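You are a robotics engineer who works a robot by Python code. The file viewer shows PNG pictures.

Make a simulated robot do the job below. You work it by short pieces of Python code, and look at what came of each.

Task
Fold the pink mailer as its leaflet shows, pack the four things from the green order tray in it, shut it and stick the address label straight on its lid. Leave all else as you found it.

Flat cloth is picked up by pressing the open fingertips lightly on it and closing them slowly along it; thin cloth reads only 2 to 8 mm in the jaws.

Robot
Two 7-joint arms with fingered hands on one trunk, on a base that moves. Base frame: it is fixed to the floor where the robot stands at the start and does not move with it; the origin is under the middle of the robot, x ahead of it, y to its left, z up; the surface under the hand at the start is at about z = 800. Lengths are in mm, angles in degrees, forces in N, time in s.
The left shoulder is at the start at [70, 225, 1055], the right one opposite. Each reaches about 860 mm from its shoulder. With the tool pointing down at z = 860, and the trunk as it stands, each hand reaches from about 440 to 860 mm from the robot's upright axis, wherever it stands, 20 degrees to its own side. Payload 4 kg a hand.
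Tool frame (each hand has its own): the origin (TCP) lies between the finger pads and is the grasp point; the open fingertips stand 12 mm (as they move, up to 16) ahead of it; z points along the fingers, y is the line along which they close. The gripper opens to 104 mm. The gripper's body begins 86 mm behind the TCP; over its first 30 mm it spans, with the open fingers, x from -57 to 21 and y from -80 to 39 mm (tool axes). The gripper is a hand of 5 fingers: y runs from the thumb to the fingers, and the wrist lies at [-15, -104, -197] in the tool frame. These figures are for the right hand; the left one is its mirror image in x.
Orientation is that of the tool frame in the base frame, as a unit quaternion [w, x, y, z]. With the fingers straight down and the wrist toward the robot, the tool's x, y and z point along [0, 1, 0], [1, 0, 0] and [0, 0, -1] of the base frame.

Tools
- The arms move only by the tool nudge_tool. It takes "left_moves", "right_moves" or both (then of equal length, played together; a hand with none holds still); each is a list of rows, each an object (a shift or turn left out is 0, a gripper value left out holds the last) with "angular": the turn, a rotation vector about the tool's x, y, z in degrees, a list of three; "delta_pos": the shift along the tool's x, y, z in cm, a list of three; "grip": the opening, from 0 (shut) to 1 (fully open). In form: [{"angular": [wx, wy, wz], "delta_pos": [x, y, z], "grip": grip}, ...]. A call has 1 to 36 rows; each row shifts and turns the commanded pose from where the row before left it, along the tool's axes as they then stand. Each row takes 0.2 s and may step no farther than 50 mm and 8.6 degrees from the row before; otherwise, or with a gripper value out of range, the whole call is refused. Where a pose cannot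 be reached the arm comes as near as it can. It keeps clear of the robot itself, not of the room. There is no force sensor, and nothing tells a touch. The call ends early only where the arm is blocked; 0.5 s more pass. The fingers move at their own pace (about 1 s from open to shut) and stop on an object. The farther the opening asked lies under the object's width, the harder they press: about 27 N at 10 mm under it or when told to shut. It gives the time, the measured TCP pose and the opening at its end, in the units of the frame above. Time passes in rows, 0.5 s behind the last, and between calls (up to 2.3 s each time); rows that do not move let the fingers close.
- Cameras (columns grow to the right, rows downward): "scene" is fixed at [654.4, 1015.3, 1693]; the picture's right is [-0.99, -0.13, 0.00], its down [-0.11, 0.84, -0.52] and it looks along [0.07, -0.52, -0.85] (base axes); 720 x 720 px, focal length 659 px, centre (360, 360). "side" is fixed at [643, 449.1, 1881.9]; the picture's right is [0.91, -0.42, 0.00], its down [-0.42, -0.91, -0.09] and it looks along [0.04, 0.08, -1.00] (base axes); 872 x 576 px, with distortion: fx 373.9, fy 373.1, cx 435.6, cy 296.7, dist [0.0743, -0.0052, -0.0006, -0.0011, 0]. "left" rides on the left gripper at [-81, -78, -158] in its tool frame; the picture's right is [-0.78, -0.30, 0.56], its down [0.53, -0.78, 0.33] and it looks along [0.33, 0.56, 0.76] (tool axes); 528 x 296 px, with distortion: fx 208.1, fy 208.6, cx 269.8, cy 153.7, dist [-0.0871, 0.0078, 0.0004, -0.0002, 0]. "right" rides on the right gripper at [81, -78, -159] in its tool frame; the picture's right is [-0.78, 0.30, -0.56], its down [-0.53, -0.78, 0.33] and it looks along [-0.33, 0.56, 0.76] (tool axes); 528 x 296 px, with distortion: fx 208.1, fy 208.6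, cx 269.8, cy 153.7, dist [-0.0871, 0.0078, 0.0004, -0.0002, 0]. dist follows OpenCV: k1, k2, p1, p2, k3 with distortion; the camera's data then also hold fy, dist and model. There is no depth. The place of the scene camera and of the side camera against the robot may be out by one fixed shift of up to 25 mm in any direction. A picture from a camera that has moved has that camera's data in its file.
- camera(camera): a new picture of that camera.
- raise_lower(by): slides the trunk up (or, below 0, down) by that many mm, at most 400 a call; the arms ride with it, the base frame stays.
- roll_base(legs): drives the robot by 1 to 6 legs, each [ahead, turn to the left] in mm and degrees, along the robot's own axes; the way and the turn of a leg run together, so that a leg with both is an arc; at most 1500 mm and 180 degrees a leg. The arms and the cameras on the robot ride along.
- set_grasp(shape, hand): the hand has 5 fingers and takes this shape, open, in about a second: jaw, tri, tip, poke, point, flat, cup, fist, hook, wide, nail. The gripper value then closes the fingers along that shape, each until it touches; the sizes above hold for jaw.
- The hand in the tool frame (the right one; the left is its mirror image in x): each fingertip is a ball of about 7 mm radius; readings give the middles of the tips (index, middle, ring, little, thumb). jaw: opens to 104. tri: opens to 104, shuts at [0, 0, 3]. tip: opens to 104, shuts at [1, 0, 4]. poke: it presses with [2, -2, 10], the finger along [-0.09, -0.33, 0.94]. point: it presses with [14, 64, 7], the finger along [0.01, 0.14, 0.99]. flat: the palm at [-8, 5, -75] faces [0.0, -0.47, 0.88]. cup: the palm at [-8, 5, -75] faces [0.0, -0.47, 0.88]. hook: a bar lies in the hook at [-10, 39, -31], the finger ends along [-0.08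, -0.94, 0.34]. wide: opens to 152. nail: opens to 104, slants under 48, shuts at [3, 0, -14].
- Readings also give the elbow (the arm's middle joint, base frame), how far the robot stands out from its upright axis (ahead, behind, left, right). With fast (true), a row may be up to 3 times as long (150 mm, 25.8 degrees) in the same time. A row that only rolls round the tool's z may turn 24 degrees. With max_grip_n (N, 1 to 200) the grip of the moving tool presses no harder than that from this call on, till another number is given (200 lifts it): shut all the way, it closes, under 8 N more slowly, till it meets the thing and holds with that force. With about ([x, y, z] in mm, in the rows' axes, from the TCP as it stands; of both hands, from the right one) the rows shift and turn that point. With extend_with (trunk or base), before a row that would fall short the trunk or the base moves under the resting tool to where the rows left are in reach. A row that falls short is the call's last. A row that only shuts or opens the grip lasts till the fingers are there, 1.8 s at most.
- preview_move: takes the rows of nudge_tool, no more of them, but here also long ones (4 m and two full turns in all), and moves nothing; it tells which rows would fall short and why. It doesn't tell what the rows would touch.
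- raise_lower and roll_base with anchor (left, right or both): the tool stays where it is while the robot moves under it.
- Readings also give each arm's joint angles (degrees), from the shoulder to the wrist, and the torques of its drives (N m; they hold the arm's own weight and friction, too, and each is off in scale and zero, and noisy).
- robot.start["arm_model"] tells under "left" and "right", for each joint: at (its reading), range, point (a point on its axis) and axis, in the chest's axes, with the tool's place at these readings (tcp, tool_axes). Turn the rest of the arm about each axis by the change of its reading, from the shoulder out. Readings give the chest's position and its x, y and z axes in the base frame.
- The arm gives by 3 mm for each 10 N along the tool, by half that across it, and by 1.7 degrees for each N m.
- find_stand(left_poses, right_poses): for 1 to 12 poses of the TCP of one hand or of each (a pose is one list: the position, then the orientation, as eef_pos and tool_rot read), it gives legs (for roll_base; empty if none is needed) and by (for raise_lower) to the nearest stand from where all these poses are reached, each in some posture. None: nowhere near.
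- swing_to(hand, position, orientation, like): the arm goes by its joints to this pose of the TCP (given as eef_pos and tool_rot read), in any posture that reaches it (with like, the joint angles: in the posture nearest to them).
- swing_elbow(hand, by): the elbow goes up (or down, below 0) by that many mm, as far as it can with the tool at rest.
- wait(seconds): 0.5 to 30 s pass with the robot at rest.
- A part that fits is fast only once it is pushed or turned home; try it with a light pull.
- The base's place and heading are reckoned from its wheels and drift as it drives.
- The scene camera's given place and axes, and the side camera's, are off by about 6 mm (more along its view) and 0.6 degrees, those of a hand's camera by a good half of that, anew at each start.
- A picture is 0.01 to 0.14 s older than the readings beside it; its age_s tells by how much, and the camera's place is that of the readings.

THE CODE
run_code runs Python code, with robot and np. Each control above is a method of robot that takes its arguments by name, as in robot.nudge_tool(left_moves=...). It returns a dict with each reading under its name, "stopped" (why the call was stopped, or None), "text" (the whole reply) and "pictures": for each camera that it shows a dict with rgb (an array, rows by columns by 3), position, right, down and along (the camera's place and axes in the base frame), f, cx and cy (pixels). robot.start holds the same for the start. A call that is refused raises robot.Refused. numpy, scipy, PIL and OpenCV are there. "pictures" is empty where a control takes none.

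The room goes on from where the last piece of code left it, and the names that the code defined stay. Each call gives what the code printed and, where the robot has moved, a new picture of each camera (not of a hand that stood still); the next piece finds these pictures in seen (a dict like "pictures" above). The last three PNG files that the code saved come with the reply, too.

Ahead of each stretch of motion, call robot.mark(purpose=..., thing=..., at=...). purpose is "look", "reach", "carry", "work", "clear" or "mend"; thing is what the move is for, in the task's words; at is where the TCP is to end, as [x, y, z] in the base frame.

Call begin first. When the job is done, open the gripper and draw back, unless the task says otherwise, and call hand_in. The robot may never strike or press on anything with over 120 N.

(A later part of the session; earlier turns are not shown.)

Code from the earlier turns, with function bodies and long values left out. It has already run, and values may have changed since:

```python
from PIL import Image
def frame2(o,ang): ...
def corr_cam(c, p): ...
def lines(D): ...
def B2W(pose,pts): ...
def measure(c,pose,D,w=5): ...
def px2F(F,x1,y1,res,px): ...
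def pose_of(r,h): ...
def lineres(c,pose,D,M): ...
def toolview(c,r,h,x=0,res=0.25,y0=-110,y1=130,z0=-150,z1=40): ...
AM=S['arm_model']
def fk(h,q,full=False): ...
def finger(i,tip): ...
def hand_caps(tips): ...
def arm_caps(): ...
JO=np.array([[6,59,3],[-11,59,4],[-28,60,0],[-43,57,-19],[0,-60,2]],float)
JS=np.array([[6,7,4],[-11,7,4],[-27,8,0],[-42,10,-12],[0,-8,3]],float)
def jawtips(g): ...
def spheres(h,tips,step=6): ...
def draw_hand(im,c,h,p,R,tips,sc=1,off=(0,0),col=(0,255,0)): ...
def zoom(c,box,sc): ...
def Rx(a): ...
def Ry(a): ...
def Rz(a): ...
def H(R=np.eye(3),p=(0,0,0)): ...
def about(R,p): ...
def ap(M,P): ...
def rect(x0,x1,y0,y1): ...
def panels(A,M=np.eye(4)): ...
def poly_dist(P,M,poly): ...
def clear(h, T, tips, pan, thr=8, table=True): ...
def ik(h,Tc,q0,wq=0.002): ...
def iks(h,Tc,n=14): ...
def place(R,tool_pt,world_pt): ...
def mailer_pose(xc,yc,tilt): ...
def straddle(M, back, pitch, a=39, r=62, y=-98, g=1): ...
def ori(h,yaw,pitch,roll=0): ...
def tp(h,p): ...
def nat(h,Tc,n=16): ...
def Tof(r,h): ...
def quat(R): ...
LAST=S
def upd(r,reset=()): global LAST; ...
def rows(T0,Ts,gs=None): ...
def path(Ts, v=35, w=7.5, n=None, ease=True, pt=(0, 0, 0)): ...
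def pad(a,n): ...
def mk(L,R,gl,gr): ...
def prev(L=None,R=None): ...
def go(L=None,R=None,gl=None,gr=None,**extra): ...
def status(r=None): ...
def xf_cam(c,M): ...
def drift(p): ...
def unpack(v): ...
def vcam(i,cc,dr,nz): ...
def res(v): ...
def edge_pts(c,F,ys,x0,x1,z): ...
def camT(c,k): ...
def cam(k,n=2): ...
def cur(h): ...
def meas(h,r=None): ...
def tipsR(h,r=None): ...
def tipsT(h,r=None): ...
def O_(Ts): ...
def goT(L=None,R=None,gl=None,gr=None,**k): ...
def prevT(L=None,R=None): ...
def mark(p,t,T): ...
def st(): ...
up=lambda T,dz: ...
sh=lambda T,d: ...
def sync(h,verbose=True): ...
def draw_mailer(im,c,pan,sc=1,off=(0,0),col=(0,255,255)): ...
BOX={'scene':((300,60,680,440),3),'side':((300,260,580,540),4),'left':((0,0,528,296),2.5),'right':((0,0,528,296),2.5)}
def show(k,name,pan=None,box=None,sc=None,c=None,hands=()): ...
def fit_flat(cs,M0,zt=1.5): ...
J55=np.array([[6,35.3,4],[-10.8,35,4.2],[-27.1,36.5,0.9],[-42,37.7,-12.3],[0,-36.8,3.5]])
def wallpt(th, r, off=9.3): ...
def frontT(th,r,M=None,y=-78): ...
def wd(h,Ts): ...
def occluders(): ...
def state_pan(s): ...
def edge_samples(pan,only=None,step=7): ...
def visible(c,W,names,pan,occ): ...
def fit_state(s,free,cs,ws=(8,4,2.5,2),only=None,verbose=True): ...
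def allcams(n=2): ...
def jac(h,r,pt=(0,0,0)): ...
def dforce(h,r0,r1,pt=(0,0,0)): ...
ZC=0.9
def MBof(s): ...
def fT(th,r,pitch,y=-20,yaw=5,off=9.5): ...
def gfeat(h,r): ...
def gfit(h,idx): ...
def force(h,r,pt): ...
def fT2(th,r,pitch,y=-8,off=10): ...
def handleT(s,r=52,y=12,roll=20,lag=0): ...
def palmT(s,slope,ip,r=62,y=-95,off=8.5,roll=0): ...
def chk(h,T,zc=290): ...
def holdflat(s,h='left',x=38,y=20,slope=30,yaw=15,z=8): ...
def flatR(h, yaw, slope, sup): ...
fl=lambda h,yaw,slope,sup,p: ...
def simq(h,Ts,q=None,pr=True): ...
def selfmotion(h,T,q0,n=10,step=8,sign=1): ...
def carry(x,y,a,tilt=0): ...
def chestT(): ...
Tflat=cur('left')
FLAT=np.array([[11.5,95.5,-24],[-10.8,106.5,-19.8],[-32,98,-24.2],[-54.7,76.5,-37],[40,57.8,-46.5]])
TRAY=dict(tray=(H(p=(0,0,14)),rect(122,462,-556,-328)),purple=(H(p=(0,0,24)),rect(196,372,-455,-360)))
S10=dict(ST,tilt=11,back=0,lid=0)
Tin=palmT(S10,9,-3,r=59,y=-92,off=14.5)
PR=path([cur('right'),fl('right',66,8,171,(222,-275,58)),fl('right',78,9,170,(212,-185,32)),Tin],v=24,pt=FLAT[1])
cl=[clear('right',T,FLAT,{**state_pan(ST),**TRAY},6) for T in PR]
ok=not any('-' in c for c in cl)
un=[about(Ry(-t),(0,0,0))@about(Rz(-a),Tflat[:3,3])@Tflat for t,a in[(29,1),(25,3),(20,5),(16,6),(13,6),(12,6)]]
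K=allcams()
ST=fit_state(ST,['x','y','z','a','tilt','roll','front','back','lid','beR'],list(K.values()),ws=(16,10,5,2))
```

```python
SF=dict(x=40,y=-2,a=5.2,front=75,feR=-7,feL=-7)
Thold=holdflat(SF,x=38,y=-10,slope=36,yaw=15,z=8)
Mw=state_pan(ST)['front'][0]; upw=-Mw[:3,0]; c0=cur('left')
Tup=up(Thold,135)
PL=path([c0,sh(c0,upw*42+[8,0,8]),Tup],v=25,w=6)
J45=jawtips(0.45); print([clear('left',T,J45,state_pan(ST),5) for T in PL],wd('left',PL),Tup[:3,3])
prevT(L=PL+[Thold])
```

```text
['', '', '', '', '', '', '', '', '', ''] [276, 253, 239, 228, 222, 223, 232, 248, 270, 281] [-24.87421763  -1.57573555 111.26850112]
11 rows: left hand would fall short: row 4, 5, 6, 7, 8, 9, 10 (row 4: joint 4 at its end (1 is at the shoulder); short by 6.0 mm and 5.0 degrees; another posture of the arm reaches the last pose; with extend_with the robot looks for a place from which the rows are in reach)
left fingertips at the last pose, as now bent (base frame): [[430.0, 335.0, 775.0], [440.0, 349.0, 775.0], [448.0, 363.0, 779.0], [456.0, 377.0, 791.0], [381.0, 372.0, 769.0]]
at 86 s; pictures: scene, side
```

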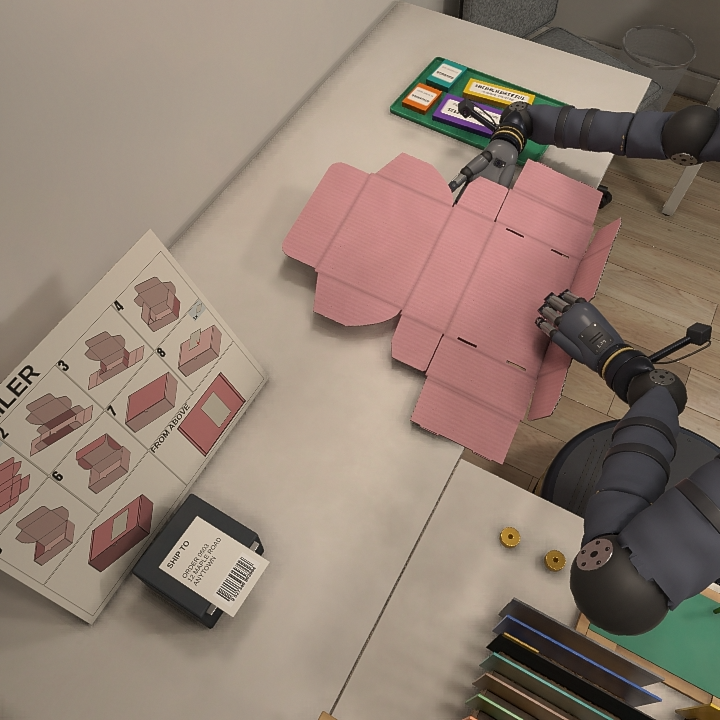

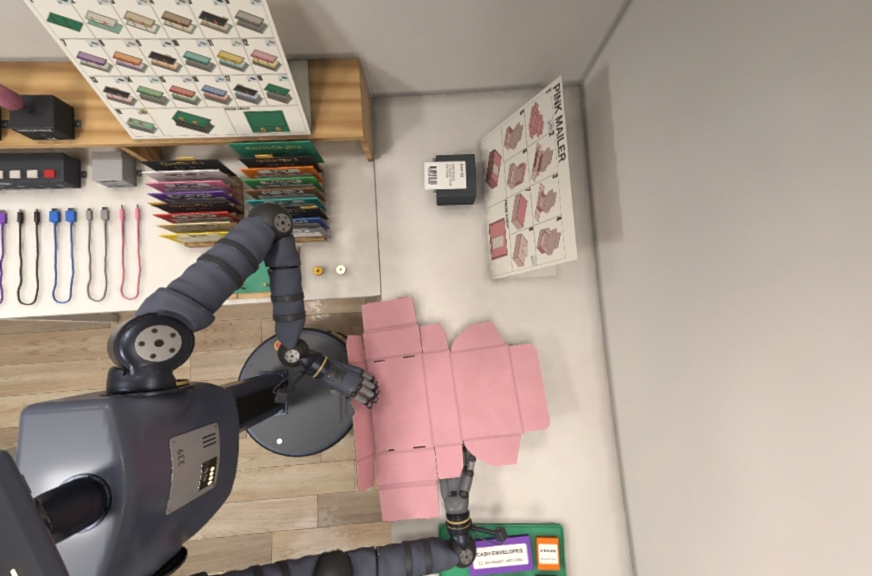

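```python
Tup=H(Rz(5)@ori('left',12,22),(-18,-22,118))
PL=path([c0,sh(about(Ry(-6),c0[:3,3])@c0,(-10,-22,40)),sh(about(Ry(-6),c0[:3,3])@c0,(5,-38,68)),Tup],v=22,w=6)
cl=[clear('left',T,J45,state_pan(ST),5) for T in PL]; print(cl,wd('left',PL))
t=robot.preview_move(**mk(O_(PL+[Thold]),None,None,None)[0])['text']; print(t[:300])
if t.startswith('every') and not any('-' in c for c in cl):
    mark('reach','base of the mailer',Thold); goT(L=PL); upd(robot.set_grasp(shape='flat',hand='left')); st()
    K=allcams(); ST=fit_state(ST,['x','y','z','a','tilt','roll','front','back','lid','beR'],list(K.values()),ws=(8,4,2))
```

```text
['', '', '', '', '', '', '', '', '', '', ''] [281, 269, 260, 254, 251, 248, 250, 255, 264, 275, 280]
every row is in reach
left fingertips at the last pose, as now bent (base frame): [[430.0, 335.0, 775.0], [440.0, 349.0, 776.0], [448.0, 363.0, 780.0], [456.0, 377.0, 792.0], [381.0, 372.0, 769.0]]
left T [-18.7 -20.1 118.3] err [-0.7  1.9  0.3] rot [-0.1 -0.2 -0. ] w 96.0 q [59, 24, -93, 136, -2, -108, 89] elb [-90. 305. 218.]
   tips [[-10.3, 91.3, -18.7], [11.3, 98.9, -13.1], [32.0, 95.1, -20.3], [53.4, 68.4, -29.1], [-45.0, 53.3, -45.0]] 
   inT [[56.9, -39.7, 170.2], [68.6, -19.4, 167.8], [64.9, 1.9, 173.0], [39.7, 26.6, 171.0], [7.9, -68.6, 180.2]] tq [16.5, -1.0, 6.38, 4.04, -1.56, 0.14, -0.06]
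right T [ 177.7 -128.5  117.2] err [ 1.1 -0.3 -1.3] rot [0.2 0.2 0.1] w 0.1 q [49, 14, -27, 29, 120, -94, 63] elb [-114. -330.  179.]
   tips [[12.0, 96.2, -24.9], [-10.7, 106.5, -19.5], [-31.4, 98.1, -24.0], [-54.7, 76.5, -37.0], [40.9, 57.6, -47.0]] 
   inT [[204.7, -88.2, 29.6], [182.8, -78.7, 20.6], [162.2, -88.5, 20.5], [138.8, -113.1, 25.2], [231.9, -127.9, 51.9]] tq [18.58, 1.4, 2.94, 5.13, 1.1, -0.17, 0.15]
t 89.9 chest [-430.3  -25.7  380.1]
{'x': (37.7, 0.1), 'y': (-0.7, 0.2), 'z': (15.0, 0.3), 'a': (5.2, 0.0), 'tilt': (10.3, 0.2), 'roll': (-3.5, 0.0), 'front': (72.4, 0.3), 'back': (-0.3, 0.4), 'lid': (-2.4, 0.4), 'beR': (1.8, 0.5)} n [753, 943, 597, 333] med 0.32
at 90 s; pictures: scene, left, side
```

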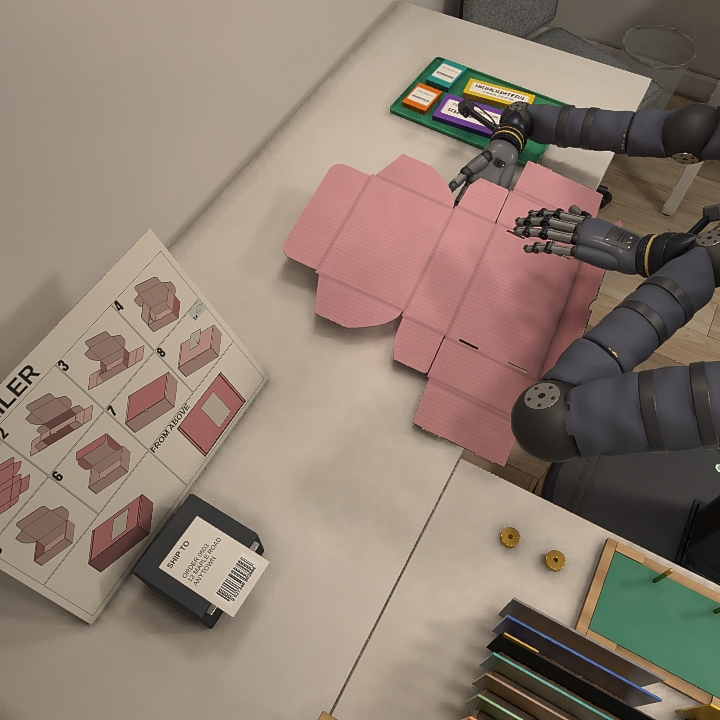

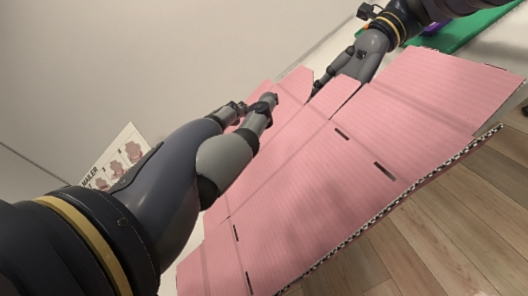

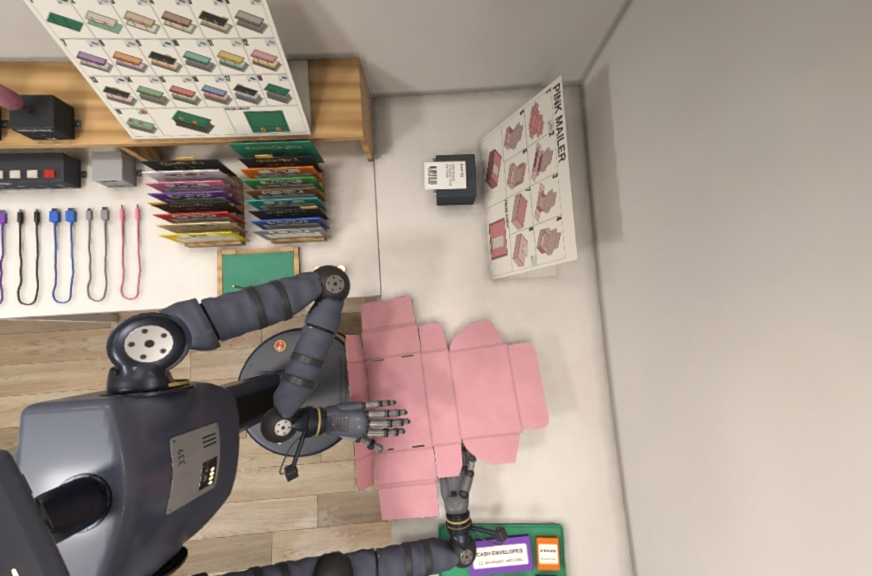

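```python
SF=dict(x=39,y=-2,a=5.2,front=75,feR=-7,feL=-7)
Thold=holdflat(SF,x=40,y=-42,slope=40,yaw=14,z=-3)
PLa=path([cur('left'),up(Thold,42)],v=28)
PLb=path([up(Thold,42),Thold],n=7)
TR55=palmT(dict(SF,back=55),4,3,r=57,y=-92,off=13)
TR30=palmT(dict(SF,tilt=6,back=22),6,0,r=58,y=-92,off=13)
PRb=[cur('right')]*2+path([cur('right'),TR30,TR55],n=8,pt=FLAT[1])
for T in PRb: print(clear('right',T,FLAT,TRAY,6),end='|')
print(wd('right',PRb)); print(clear('left',Thold,FLAT,state_pan(dict(SF,back=142)),0))
L_=PLa+PLb; R_=[cur('right')]*len(PLa)+PRb
t=robot.preview_move(**mk(O_(L_),O_(R_),None,None)[0])['text']; print(t[:300])
if t.startswith('every'):
    mark('work','back wall of the mailer',TR55); goT(L=L_,R=R_); st()
    K=allcams(); ST=dict(SF,back=52,lid=-3); ST=fit_state(ST,['x','y','a','front','back','lid','tuck','beR','dustR'],list(K.values()),ws=(16,10,5,2))
    show('scene','a.png',state_pan(ST),c=K['scene'],box=(270,110,660,480));
```

```text
|||purple/wrist:5.2|purple/wrist:0.5|purple/wrist:-0.5|purple/wrist:-0.3|purple/wrist:0.2|purple/wrist:1.1 table/L3:5.0|purple/wrist:1.7 table/L3:4.3|[625, 625, 627, 631, 635, 636, 635, 633, 630, 628]
base/I3:-7.1 base/M2:-0.1 base/M3:-7.2 base/R3:-6.8 front/T1:-15.7 front/palm:-9.5 lid/wrist:-3.8 tuck/wrist:-18.9 table/I3:-5.5 table/M3:-7.0 table/R3:-5.2
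every row is in reach
left fingertips at the last pose, as now bent (base frame): [[469.0, 270.0, 796.0], [488.0, 284.0, 790.0], [494.0, 305.0, 797.0], [481.0, 337.0, 805.0], [418.0, 260.0, 820.0]]
right fingertips at the last pose, as now bent (base frame): [[569.0, 197.0, 862.0], [562.0, 209.0, 84
left T [-20.7 -34.  -22.5] err [2.4 0.8 4.9] rot [-0.3 -2.3  0.1] w 96.0 q [49, 24, -94, 118, 5, -88, 88] elb [-122.  308.  174.]
   tips [[-12.1, 95.0, -24.2], [9.7, 106.8, -20.4], [32.3, 95.3, -21.1], [54.8, 75.4, -36.3], [-40.5, 56.6, -46.9]] 
   inT [[68.7, -60.0, 10.4], [84.0, -40.3, 7.8], [76.0, -16.2, 7.4], [58.5, 9.2, 20.8], [24.5, -82.0, 29.4]] tq [11.13, -0.39, 2.37, 2.76, 1.22, 0.25, -0.2]
right T [ 111.6 -145.8  101.6] err [ 1.4 -0.4 -2.1] rot [-0.3  0.2 -0.5] w 0.1 q [48, 15, -25, 27, 115, -104, 17] elb [-116. -332.  176.]
   tips [[12.0, 96.2, -24.9], [-10.7, 106.5, -19.5], [-31.4, 98.1, -24.0], [-54.5, 75.2, -36.2], [38.8, 57.3, -48.0]] 
   inT [[184.4, -92.1, 58.7], [173.4, -83.3, 37.5], [160.1, -94.6, 22.8], [142.8, -121.9, 10.0], [194.1, -133.2, 90.1]] tq [20.01, 0.54, 3.03, 6.01, 1.63, -0.87, -0.17]
t 93.4 chest [-430.7  -26.   380.3]
{'x': (33.8, 0.1), 'y': (0.9, 0.1), 'a': (4.9, 0.0), 'front': (72.0, 0.2), 'back': (53.3, 0.2), 'lid': (2.1, 0.3), 'tuck': (-0.5, 0.4), 'beR': (10.2, 0.5), 'dustR': (15.9, 0.2)} n [882, 932, 316, 328] med 0.34
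at 93 s; pictures: scene, right, left, side, a.png
```

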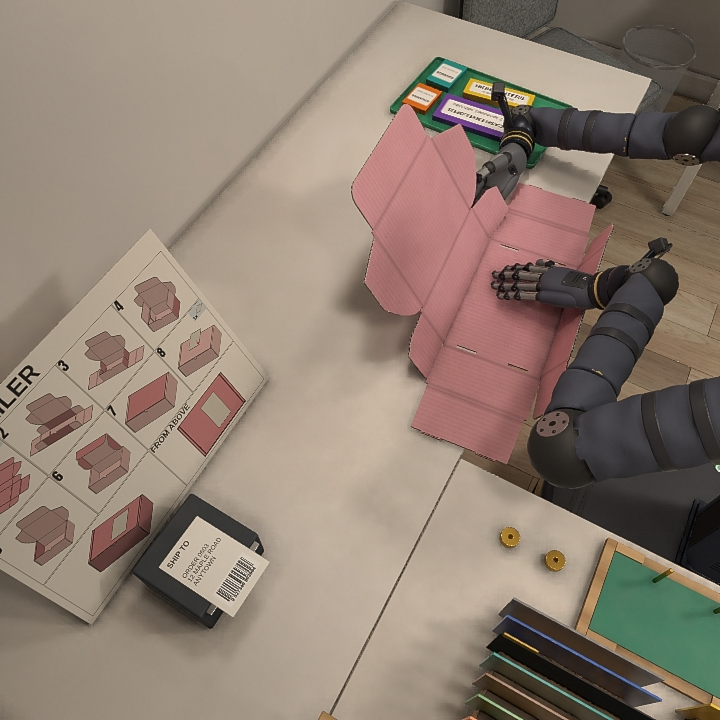

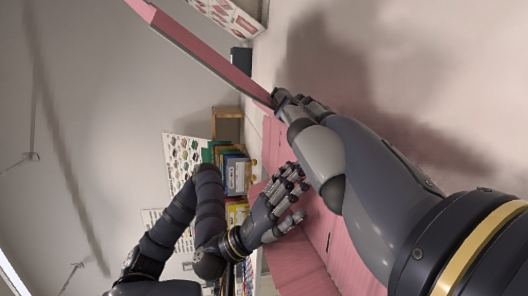

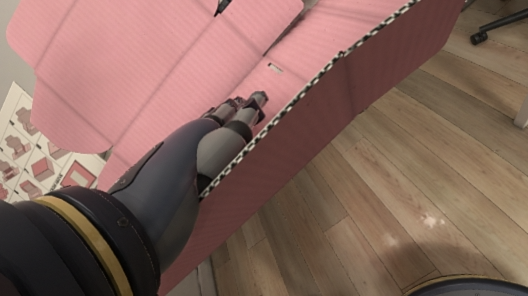

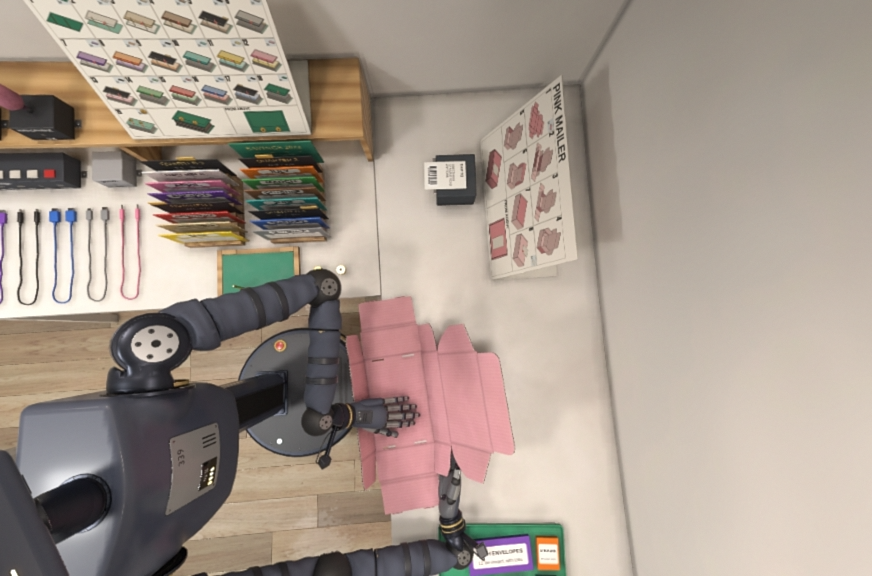

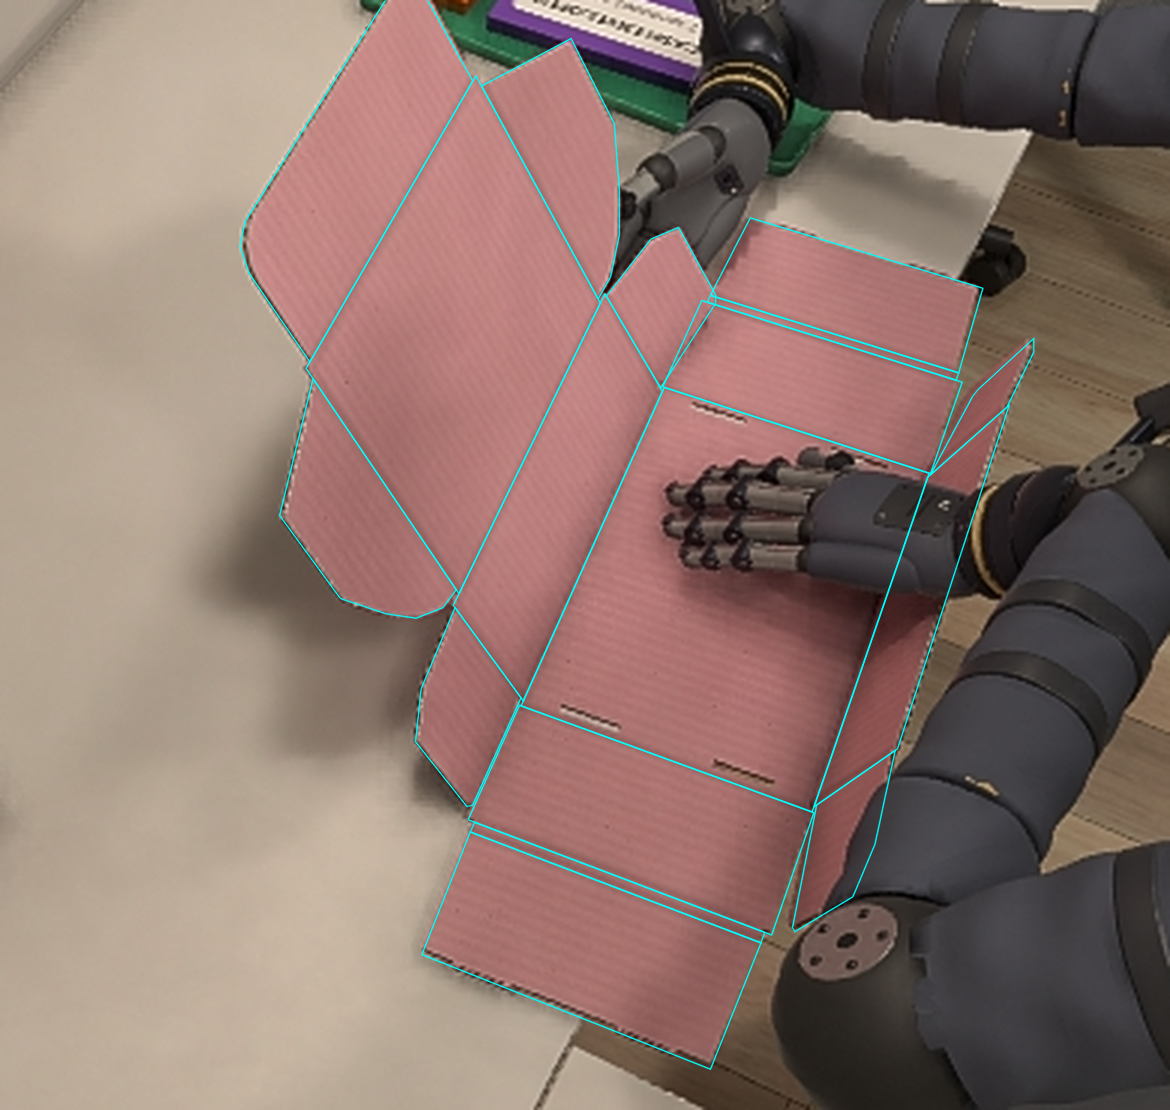

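```python
SF.update(x=ST['x'],y=ST['y'],a=ST['a'])
def backT(b): return palmT(dict(SF,back=b),np.interp(b,[55,80,105,145],[4,0,-7,-9]),np.interp(b,[55,90,145],[3,8,12]),r=np.interp(b,[55,90],[57,58]),y=-88,off=np.interp(b,[55,105],[13,11]),roll=0)
arc=[backT(b) for b in(59,66,74,82,90,98,106,114,121,126)]
print([clear('right',T,FLAT,TRAY,6) for T in arc],wd('right',arc))
t=robot.preview_move(**mk(None,O_(arc+[backT(142)]),None,None)[0])['text']; print(t[:200])
if t.startswith('every'):
    mark('work','back wall of the mailer',arc[-1]); goT(R=arc); st()
    K=allcams(); ST=fit_state(dict(ST,back=122,lid=5),['x','y','a','front','back','lid','tuck','beR','dustR'],list(K.values()),ws=(16,10,5,2))
    show('scene','a.png',state_pan(ST),c=K['scene'],box=(330,80,720,480)); print(force('right',LAST,FLAT[1]))
```

```text
['table/L3:5.3', '', '', '', '', '', '', '', '', ''] [620, 616, 611, 605, 600, 595, 588, 575, 564, 557]
every row is in reach
right fingertips at the last pose, as now bent (base frame): [[459.0, 240.0, 858.0], [480.0, 240.0, 844.0], [490.0, 223.0, 832.0], [492.0, 191.0, 820.0], [419.0, 211.0, 878.0]]
left T [-22.  -34.2 -22.8] err [1.  0.6 4.6] rot [-0.5 -2.4  0.7] w 0.1 q [49, 24, -94, 118, 5, -89, 88] elb [-124.  307.  174.]
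   tips [[-12.0, 96.0, -23.0], [11.4, 105.5, -19.8], [32.9, 98.5, -23.7], [54.8, 75.4, -36.3], [-40.5, 56.6, -46.9]] 
   inT [[68.7, -59.1, 9.3], [81.7, -37.3, 7.0], [77.4, -15.0, 10.1], [56.6, 10.1, 20.4], [23.6, -81.4, 29.4]] tq [10.85, -2.04, 2.65, 2.82, 1.1, 0.87, -0.35]
right T [  27.6 -161.4   29.9] err [ 0.1 -0.6  1.4] rot [-0.1 -0.1 -0.1] w 0.1 q [31, 25, -24, 66, 103, -95, -36] elb [-193. -385.  131.]
   tips [[12.0, 96.2, -24.9], [-10.7, 106.5, -19.5], [-31.4, 98.1, -24.0], [-55.3, 76.6, -36.2], [42.6, 55.4, -47.6]] 
   inT [[83.0, -90.8, 74.2], [97.9, -82.4, 55.3], [109.0, -94.7, 39.7], [120.7, -122.5, 23.0], [59.8, -132.9, 102.7]] tq [14.15, 2.83, 3.43, 4.74, 0.78, -0.08, 0.03]
t 96.0 chest [-432.1  -25.7  380.4]
{'x': (32.4, 0.1), 'y': (4.5, 0.1), 'a': (5.1, 0.0), 'front': (69.7, 0.2), 'back': (124.5, 0.2), 'lid': (2.9, 0.3), 'tuck': (1.1, 0.4), 'beR': (2.7, 0.6), 'dustR': (7.4, 0.2)} n [635, 617, 255, 401] med 0.31
(array([-1.1,  1.4, -1. ]), array([ 0.  , -0.27,  0.05, -0.3 , -0.03,  0.03, -0.11]))
at 96 s; pictures: scene, right, side, a.png
```

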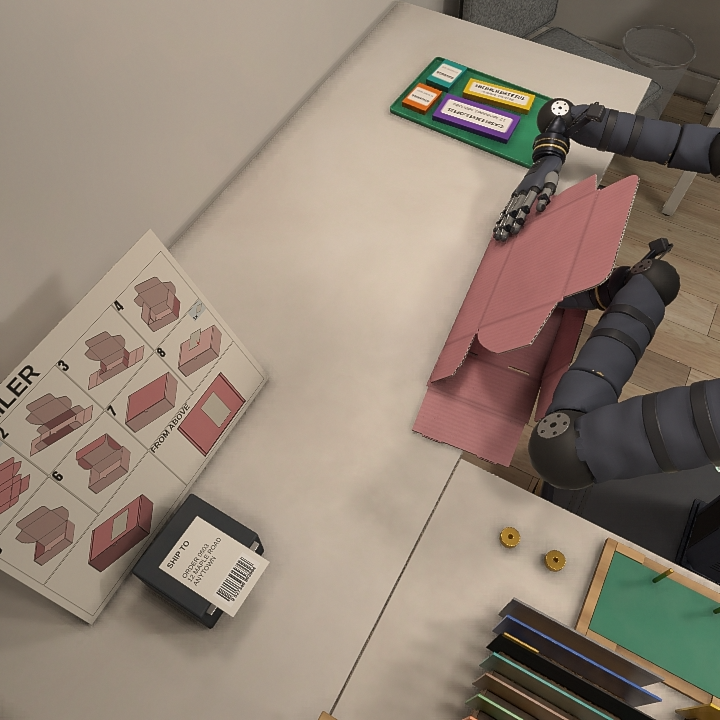

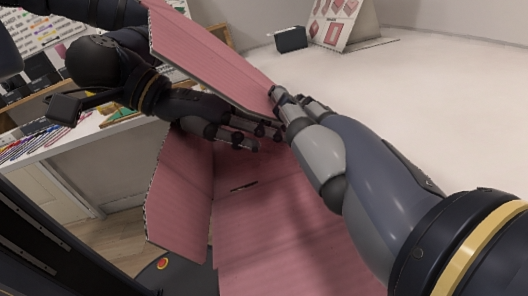

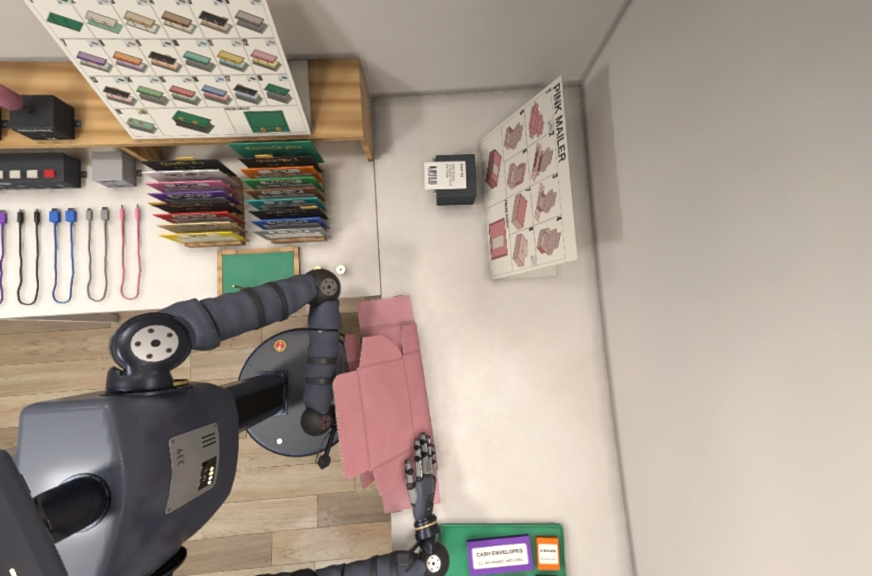

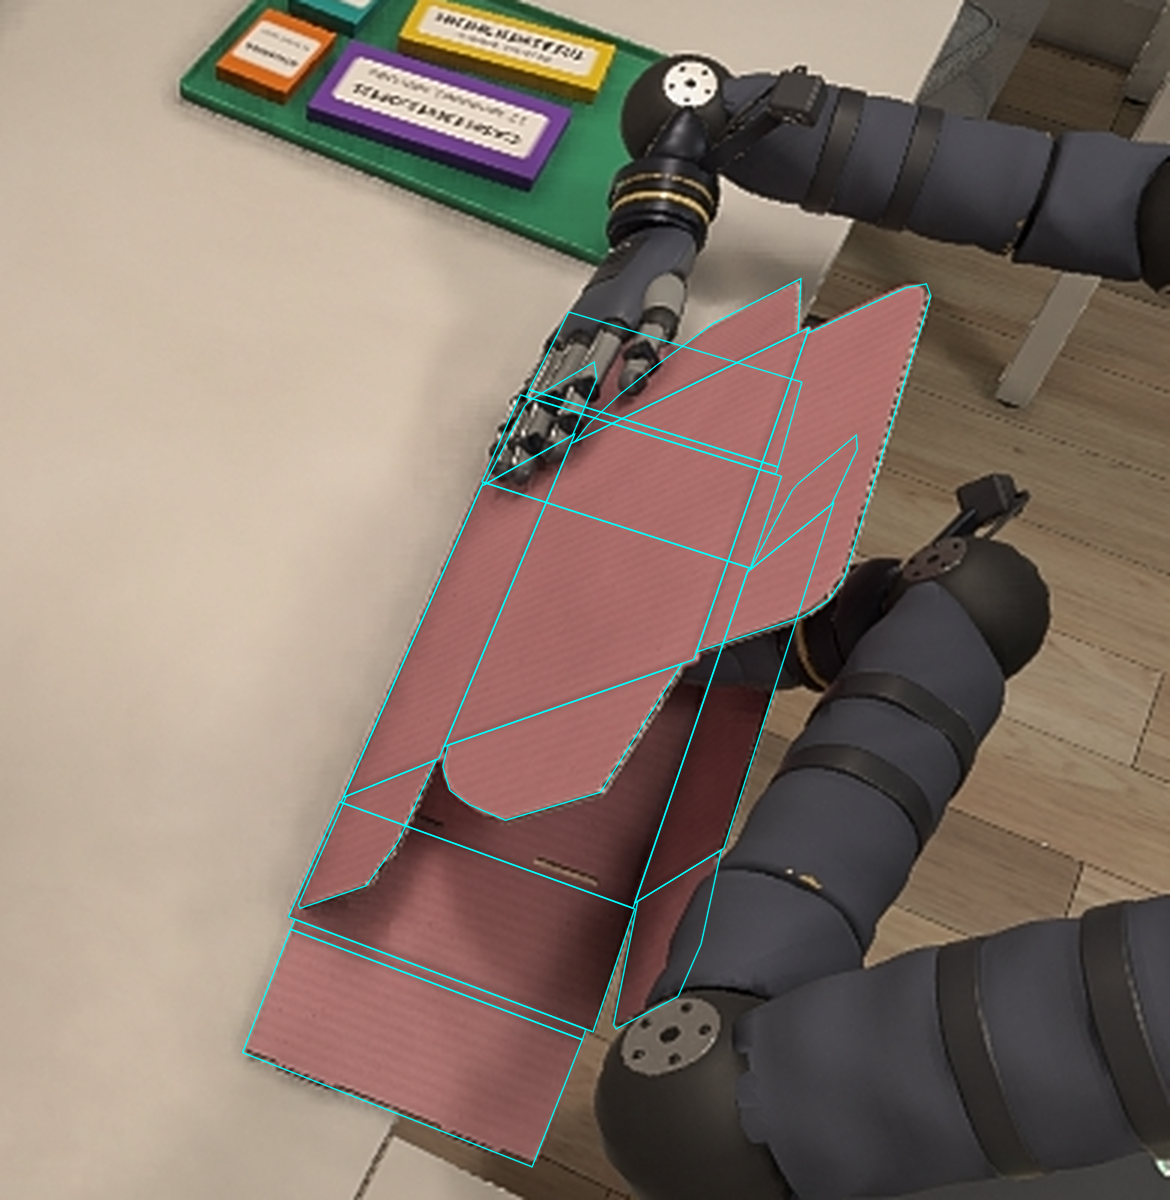

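```python
import inspect
st()
print(ST, SF)
```

```text
left T [-22.  -34.2 -22.8] err [1.  0.6 4.6] rot [-0.5 -2.4  0.7] w 0.1 q [49, 24, -94, 118, 5, -89, 88] elb [-124.  307.  174.]
   tips [[-12.0, 96.0, -23.0], [11.4, 105.5, -19.8], [32.9, 98.5, -23.7], [54.8, 75.4, -36.3], [-40.5, 56.6, -46.9]] 
   inT [[68.7, -59.1, 9.3], [81.7, -37.3, 7.0], [77.4, -15.0, 10.1], [56.6, 10.1, 20.4], [23.6, -81.4, 29.4]] tq [10.85, -2.04, 2.65, 2.82, 1.1, 0.87, -0.35]
right T [  27.6 -161.4   29.9] err [ 0.1 -0.6  1.4] rot [-0.1 -0.1 -0.1] w 0.1 q [31, 25, -24, 66, 103, -95, -36] elb [-193. -385.  131.]
   tips [[12.0, 96.2, -24.9], [-10.7, 106.5, -19.5], [-31.4, 98.1, -24.0], [-55.3, 76.6, -36.2], [42.6, 55.4, -47.6]] 
   inT [[83.0, -90.8, 74.2], [97.9, -82.4, 55.3], [109.0, -94.7, 39.7], [120.7, -122.5, 23.0], [59.8, -132.9, 102.7]] tq [14.15, 2.83, 3.43, 4.74, 0.78, -0.08, 0.03]
t 96.0 chest [-432.1  -25.7  380.4]
{'x': 32.43212595579372, 'y': 4.49954288407765, 'a': 5.103718115199203, 'front': 69.73029186818252, 'feR': -7, 'feL': -7, 'back': 124.49609119030775, 'lid': 2.913955528980425, 'tuck': 1.0704737883204336, 'beR': 2.666311860951084, 'dustR': 7.407583866784805} {'x': 33.83327777051779, 'y': 0.8624969408593292, 'a': 4.930347868306883, 'front': 75, 'feR': -7, 'feL': -7}
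at 96 s; pictures: none, as the robot has not moved
```

```python
K=allcams()
pan=state_pan(ST)
show('side','a.png',pan,c=K['side'],hands=('left','right'))
show('scene','b.png',pan,c=K['scene'],hands=('left','right'))
im=np.vstack([zoom(K['left'],(0,0,528,296),2),zoom(K['right'],(0,0,528,296),2)]); Image.fromarray(im).save('c.png')
print(BOX)
print(FLAT,JO,JS,J55,ZC)
```

```text
{'scene': ((300, 60, 680, 440), 3), 'side': ((300, 260, 580, 540), 4), 'left': ((0, 0, 528, 296), 2.5), 'right': ((0, 0, 528, 296), 2.5)}
[[ 11.5  95.5 -24. ]
 [-10.8 106.5 -19.8]
 [-32.   98.  -24.2]
 [-54.7  76.5 -37. ]
 [ 40.   57.8 -46.5]] [[  6.  59.   3.]
 [-11.  59.   4.]
 [-28.  60.   0.]
 [-43.  57. -19.]
 [  0. -60.   2.]] [[  6.   7.   4.]
 [-11.   7.   4.]
 [-27.   8.   0.]
 [-42.  10. -12.]
 [  0.  -8.   3.]] [[  6.   35.3   4. ]
 [-10.8  35.    4.2]
 [-27.1  36.5   0.9]
 [-42.   37.7 -12.3]
 [  0.  -36.8   3.5]] 0.9
at 96 s; pictures: a.png, b.png, c.png
```

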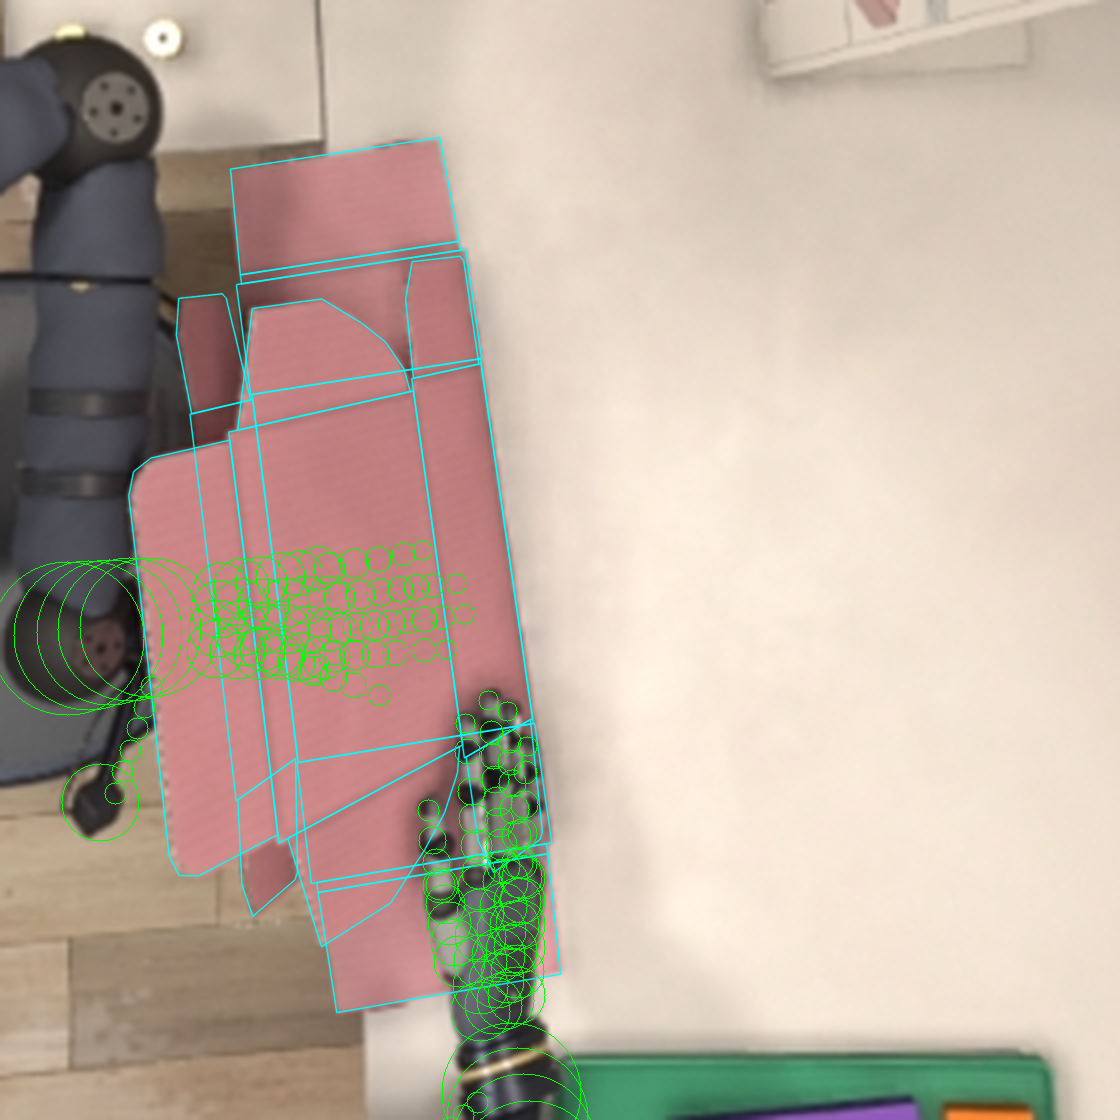

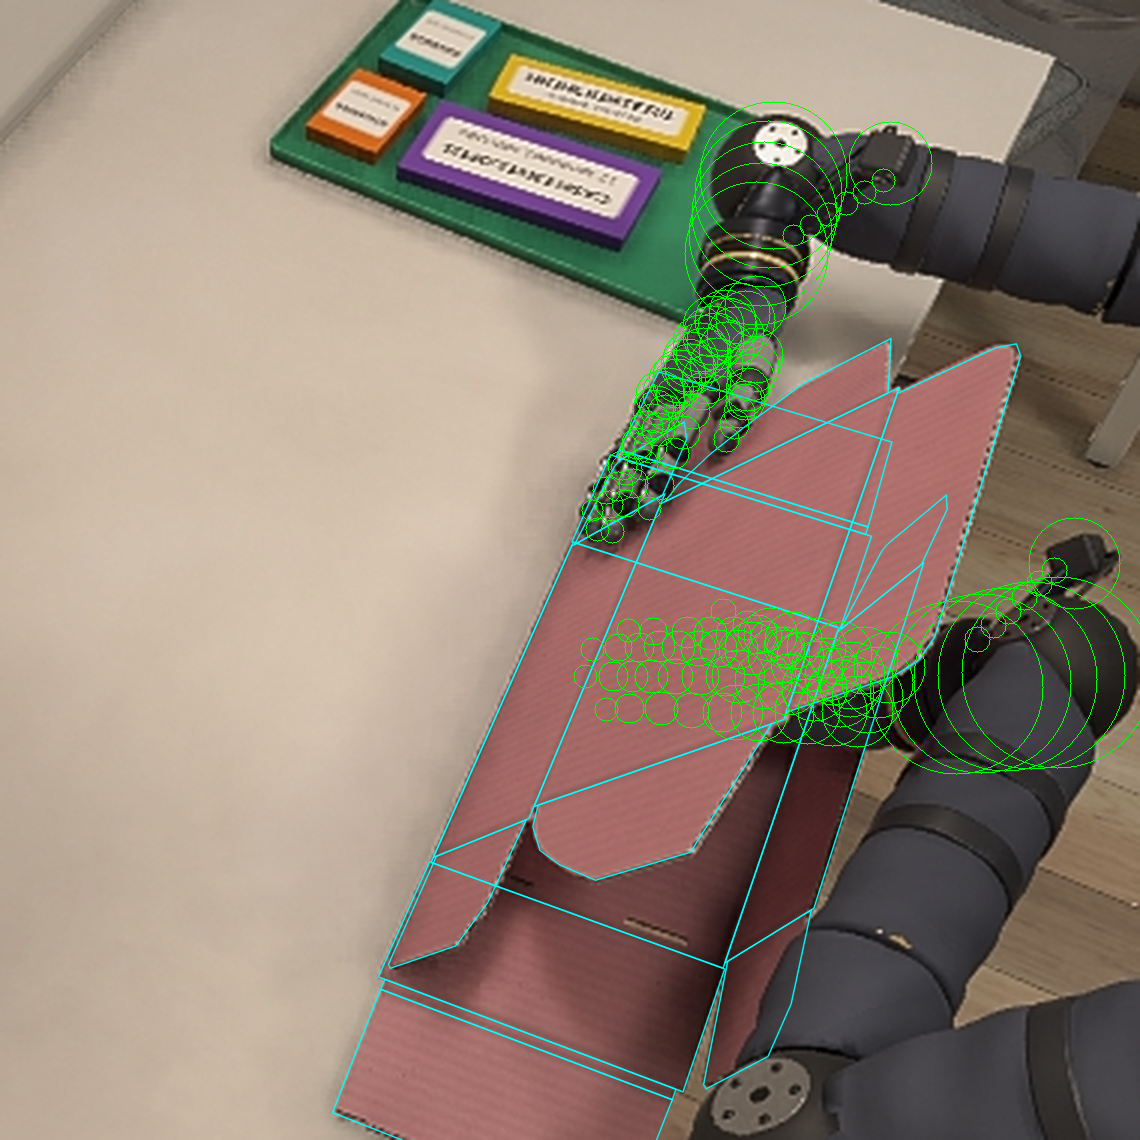

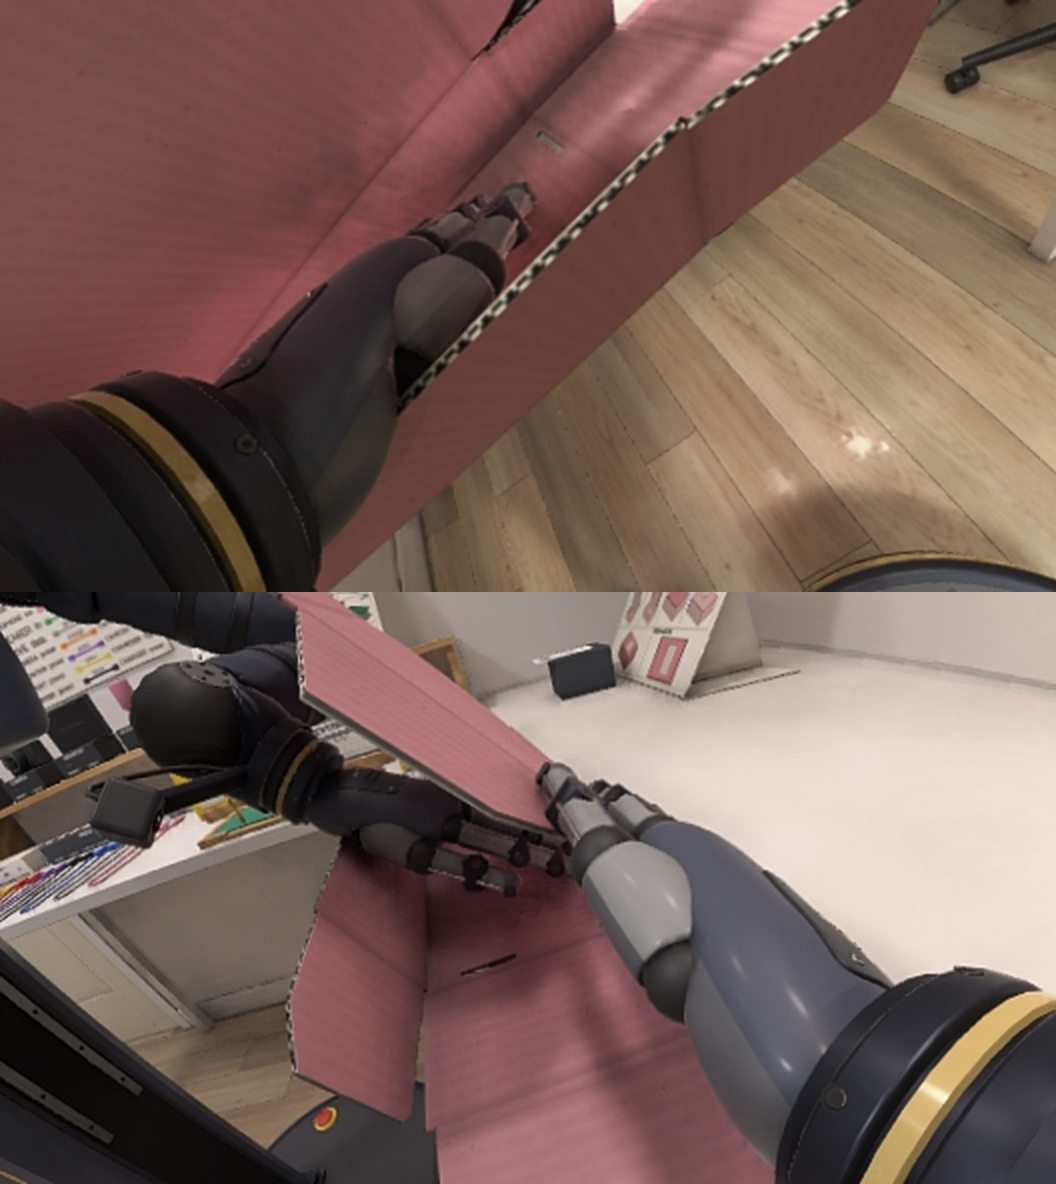

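```python
for b in (130,136,141,144):
    pan=state_pan(dict(ST,back=b,lid=0,tuck=0))
    print(b,'L:',clear('left',meas('left'),tipsR('left'),pan,thr=10,table=False))
    print(b,'R:',clear('right',backT(b),FLAT,state_pan(dict(SF,back=b)),thr=6))
    print(ap(backT(b),[-15,-104,-197]).round(), ap(backT(b),[84,-84,-167]).round())
print(np.array(AM['right']['range']))
print(robot.start['text'][:3000])
```

```text
130 L: base/I2:9.4 base/I3:0.7 base/M2:9.1 base/M3:-1.7 base/R3:1.5 front/T1:-5.7 front/palm:-1.2
130 R: back/I2:2.5 back/I3:1.2 back/L3:3.1 back/M2:3.9 back/M3:3.3 back/R2:3.9 back/R3:2.0 lid/I2:0.6 lid/I3:0.4 beR/I2:5.3 beR/L1:-4.0 beR/L2:-2.4 beR/L3:-1.3 beR/M1:6.0 beR/M2:5.1 beR/R2:4.5 beR/R3:4.6 beR/palm:-6.0 dustR/I1:1.9 dustR/I2:1.0 dustR/I3:1.1 dustR/T2:-7.8 dustR/T3:-6.9
[ 106. -352.  105.] [  33. -306.  166.]
136 L: base/I2:9.4 base/I3:0.7 base/M2:9.1 base/M3:-1.7 base/R3:1.5 front/T1:-5.7 front/palm:-1.2
136 R: back/I2:2.8 back/I3:1.3 back/L3:3.4 back/M2:4.0 back/M3:3.2 back/R2:4.0 back/R3:2.1 lid/I2:0.7 lid/I3:0.5 beR/I2:5.6 beR/L1:-3.5 beR/L2:-2.1 beR/L3:-1.1 beR/M2:5.3 beR/R2:4.6 beR/R3:4.7 beR/palm:-5.4 dustR/I1:2.2 dustR/I2:1.2 dustR/I3:1.3 dustR/T2:-7.3 dustR/T3:-6.5
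[  95. -353.  103.] [  16. -307.  156.]
141 L: base/I2:9.4 base/I3:0.7 base/M2:9.1 base/M3:-1.7 base/R3:1.5 front/T1:-5.7 front/palm:-1.2 back/M1:7.8 back/M2:7.8 back/M3:8.4 back/R1:9.9 back/R2:9.2 back/R3:9.2 lid/M1:7.8 lid/M2:7.8 lid/R1:9.8 lid/R2:9.8 lid/palm:6.3 lid/wrist:-0.7 tuck/wrist:-12.4
141 R: back/I2:2.9 back/I3:1.3 back/L3:3.7 back/M2:4.1 back/M3:3.3 back/R2:4.2 back/R3:2.1 lid/I2:0.8 lid/I3:0.5 beR/I2:5.9 beR/L1:-3.1 beR/L2:-1.8 beR/L3:-0.9 beR/M2:5.4 beR/R2:4.8 beR/R3:4.8 beR/palm:-4.9 dustR/I1:2.4 dustR/I2:1.4 dustR/I3:1.5 dustR/T2:-7.0 dustR/T3:-6.2
[  86. -353.  100.] [   3. -307.  146.]
144 L: base/I2:9.4 base/I3:0.7 base/M2:9.1 base/M3:-1.7 base/R3:1.5 front/T1:-5.7 front/palm:-1.2 back/L2:8.9 back/L3:8.9 back/M1:3.7 back/M2:3.7 back/M3:5.7 back/R1:5.8 back/R2:5.8 back/R3:6.3 lid/L1:9.3 lid/L2:9.0 lid/L3:9.6 lid/M1:3.7 lid/M2:3.7 lid/R1:4.7 lid/R2:5.6 lid/palm:-0.8 lid/wrist:-12.7 tuck/wrist:-28.2
144 R: back/I2:3.0 back/I3:1.4 back/L3:3.9 back/M2:4.1 back/M3:3.3 back/R2:4.2 back/R3:2.1 lid/I2:0.9 lid/I3:0.6 beR/L1:-2.8 beR/L2:-1.6 beR/L3:-0.7 beR/M2:5.5 beR/R2:4.8 beR/R3:4.8 beR/palm:-4.6 dustR/I1:2.5 dustR/I2:1.4 dustR/I3:1.6 dustR/T1:6.0 dustR/T2:-6.9 dustR/T3:-6.0
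[  80. -353.   98.] [  -5. -307.  139.]
[[ -66.  170.]
 [ -23.  147.]
 [-147.  147.]
 [   2.  144.]
 [-164.  164.]
 [-115.  115.]
 [-172.  172.]]
time: 0.0
left_eef_pos: [428.8, 426.6, 984.8]
left_tool_rot: [0.0, 0.707, 0.707, 0.0]
left_gripper_width: 103.3
left_shape: jaw
left_fingertips: [[-5.9, 57.8, 3.0], [11.5, 58.7, 3.9], [27.7, 59.9, -0.1], [43.1, 57.1, -18.0], [0.3, -58.7, 1.7]]
left_joint angles: [14.6, 75.7, 21.7, 119.5, 77.8, -95.3, 23.6]
left_joint torques: [10.26, 16.34, 7.29, 0.6, -0.58, 0.75, -0.12]
left_elbow: [112.2, 545.4, 985.7]
right_eef_pos: [600.1, -10.9, 986.6]
right_tool_rot: [-0.001, 0.707, 0.707, 0.0]
right_gripper_width: 103.1
right_shape: jaw
right_fingertips: [[6.3, 58.3, 3.1], [-10.8, 59.7, 3.9], [-28.4, 58.8, -0.2], [-42.4, 56.3, -19.2], [-1.2, -59.2, 1.6]]
right_joint angles: [93.6, 16.5, -72.1, 88.4, -122.2, 95.4, -114.8]
right_joint torques: [18.5, 0.07, 7.34, -0.36, -0.88, -0.17, 0.24]
right_elbow: [389.8, -298.7, 1081.8]
trunk travel left (down, up): [-550.0, 390.0]
robot x, y, heading: [-1.5, -1.9, 0.1]
stands out: [676.0, 270.0, 619.0, 372.0]
chest position: [0.6, 1.4, 1055.8]
chest axes: [[1.0, 0.0, -0.0002], [0.0, 1.0, -0.0002], [0.0002, 0.0002, 1.0]]
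at 96 s; pictures: none, as the robot has not moved
```

```python
Rp=[backT(b) for b in (130,135,139,142)]
mark('work','pink mailer: back wall',Rp[-1])
r0=LAST
goT(R=Rp); st()
K=allcams()
ST=fit_state(dict(ST,back=140,lid=-1,tuck=-3),['x','y','a','back','lid','tuck','beR','dustR','front'],list(K.values()))
pan=state_pan(ST)
show('side','a.png',pan,c=K['side']); show('scene','b.png',pan,c=K['scene']); show('right','c.png',pan,c=K['right'])
print(dforce('right',r0,LAST,FLAT[1]))
```

```text
left T [-22.  -36.3 -22.8] err [ 1.1 -1.5  4.6] rot [-0.5 -2.2  0.7] w 0.1 q [49, 24, -94, 118, 5, -89, 88] elb [-124.  307.  174.]
   tips [[-12.0, 96.0, -23.0], [9.9, 105.8, -20.5], [32.9, 98.5, -23.7], [54.8, 75.4, -36.3], [-40.5, 56.6, -46.9]] 
   inT [[68.9, -61.2, 8.9], [81.9, -41.0, 7.2], [77.6, -17.1, 9.7], [56.8, 8.0, 20.1], [23.9, -83.6, 29.2]] tq [12.11, -2.15, 2.92, 3.12, 1.28, 0.83, -0.41]
right T [  23.8 -160.7    5. ] err [0.6 1.1 3.9] rot [ 0.5  0.1 -0.6] w 0.1 q [25, 26, -21, 74, 100, -88, -48] elb [-224. -397.  115.]
   tips [[12.3, 96.7, -24.9], [-10.7, 106.5, -19.5], [-31.4, 98.1, -24.0], [-54.8, 76.3, -36.5], [41.2, 58.5, -49.5]] 
   inT [[66.0, -90.8, 63.8], [85.7, -82.9, 49.4], [100.5, -95.3, 37.2], [115.4, -123.4, 24.5], [38.7, -131.7, 85.7]] tq [8.55, 4.57, 1.2, 4.13, -0.44, -0.73, -0.19]
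t 97.3 chest [-431.8  -25.5  380.5]
{'x': (33.5, 0.1), 'y': (4.5, 0.1), 'a': (4.2, 0.0), 'back': (134.6, 0.3), 'lid': (5.1, 0.4), 'tuck': (-2.0, 0.5), 'beR': (-4.7, 0.8), 'dustR': (12.8, 0.2), 'front': (69.8, 0.1)} n [624, 614, 223, 332] med 0.26
(array([-3.2, -0.4, -4.7]), array([-2.44,  1.04, -0.15,  0.52,  0.01,  0.31, -0.22]))
at 97 s; pictures: scene, right, side, a.png, b.png, c.png
```

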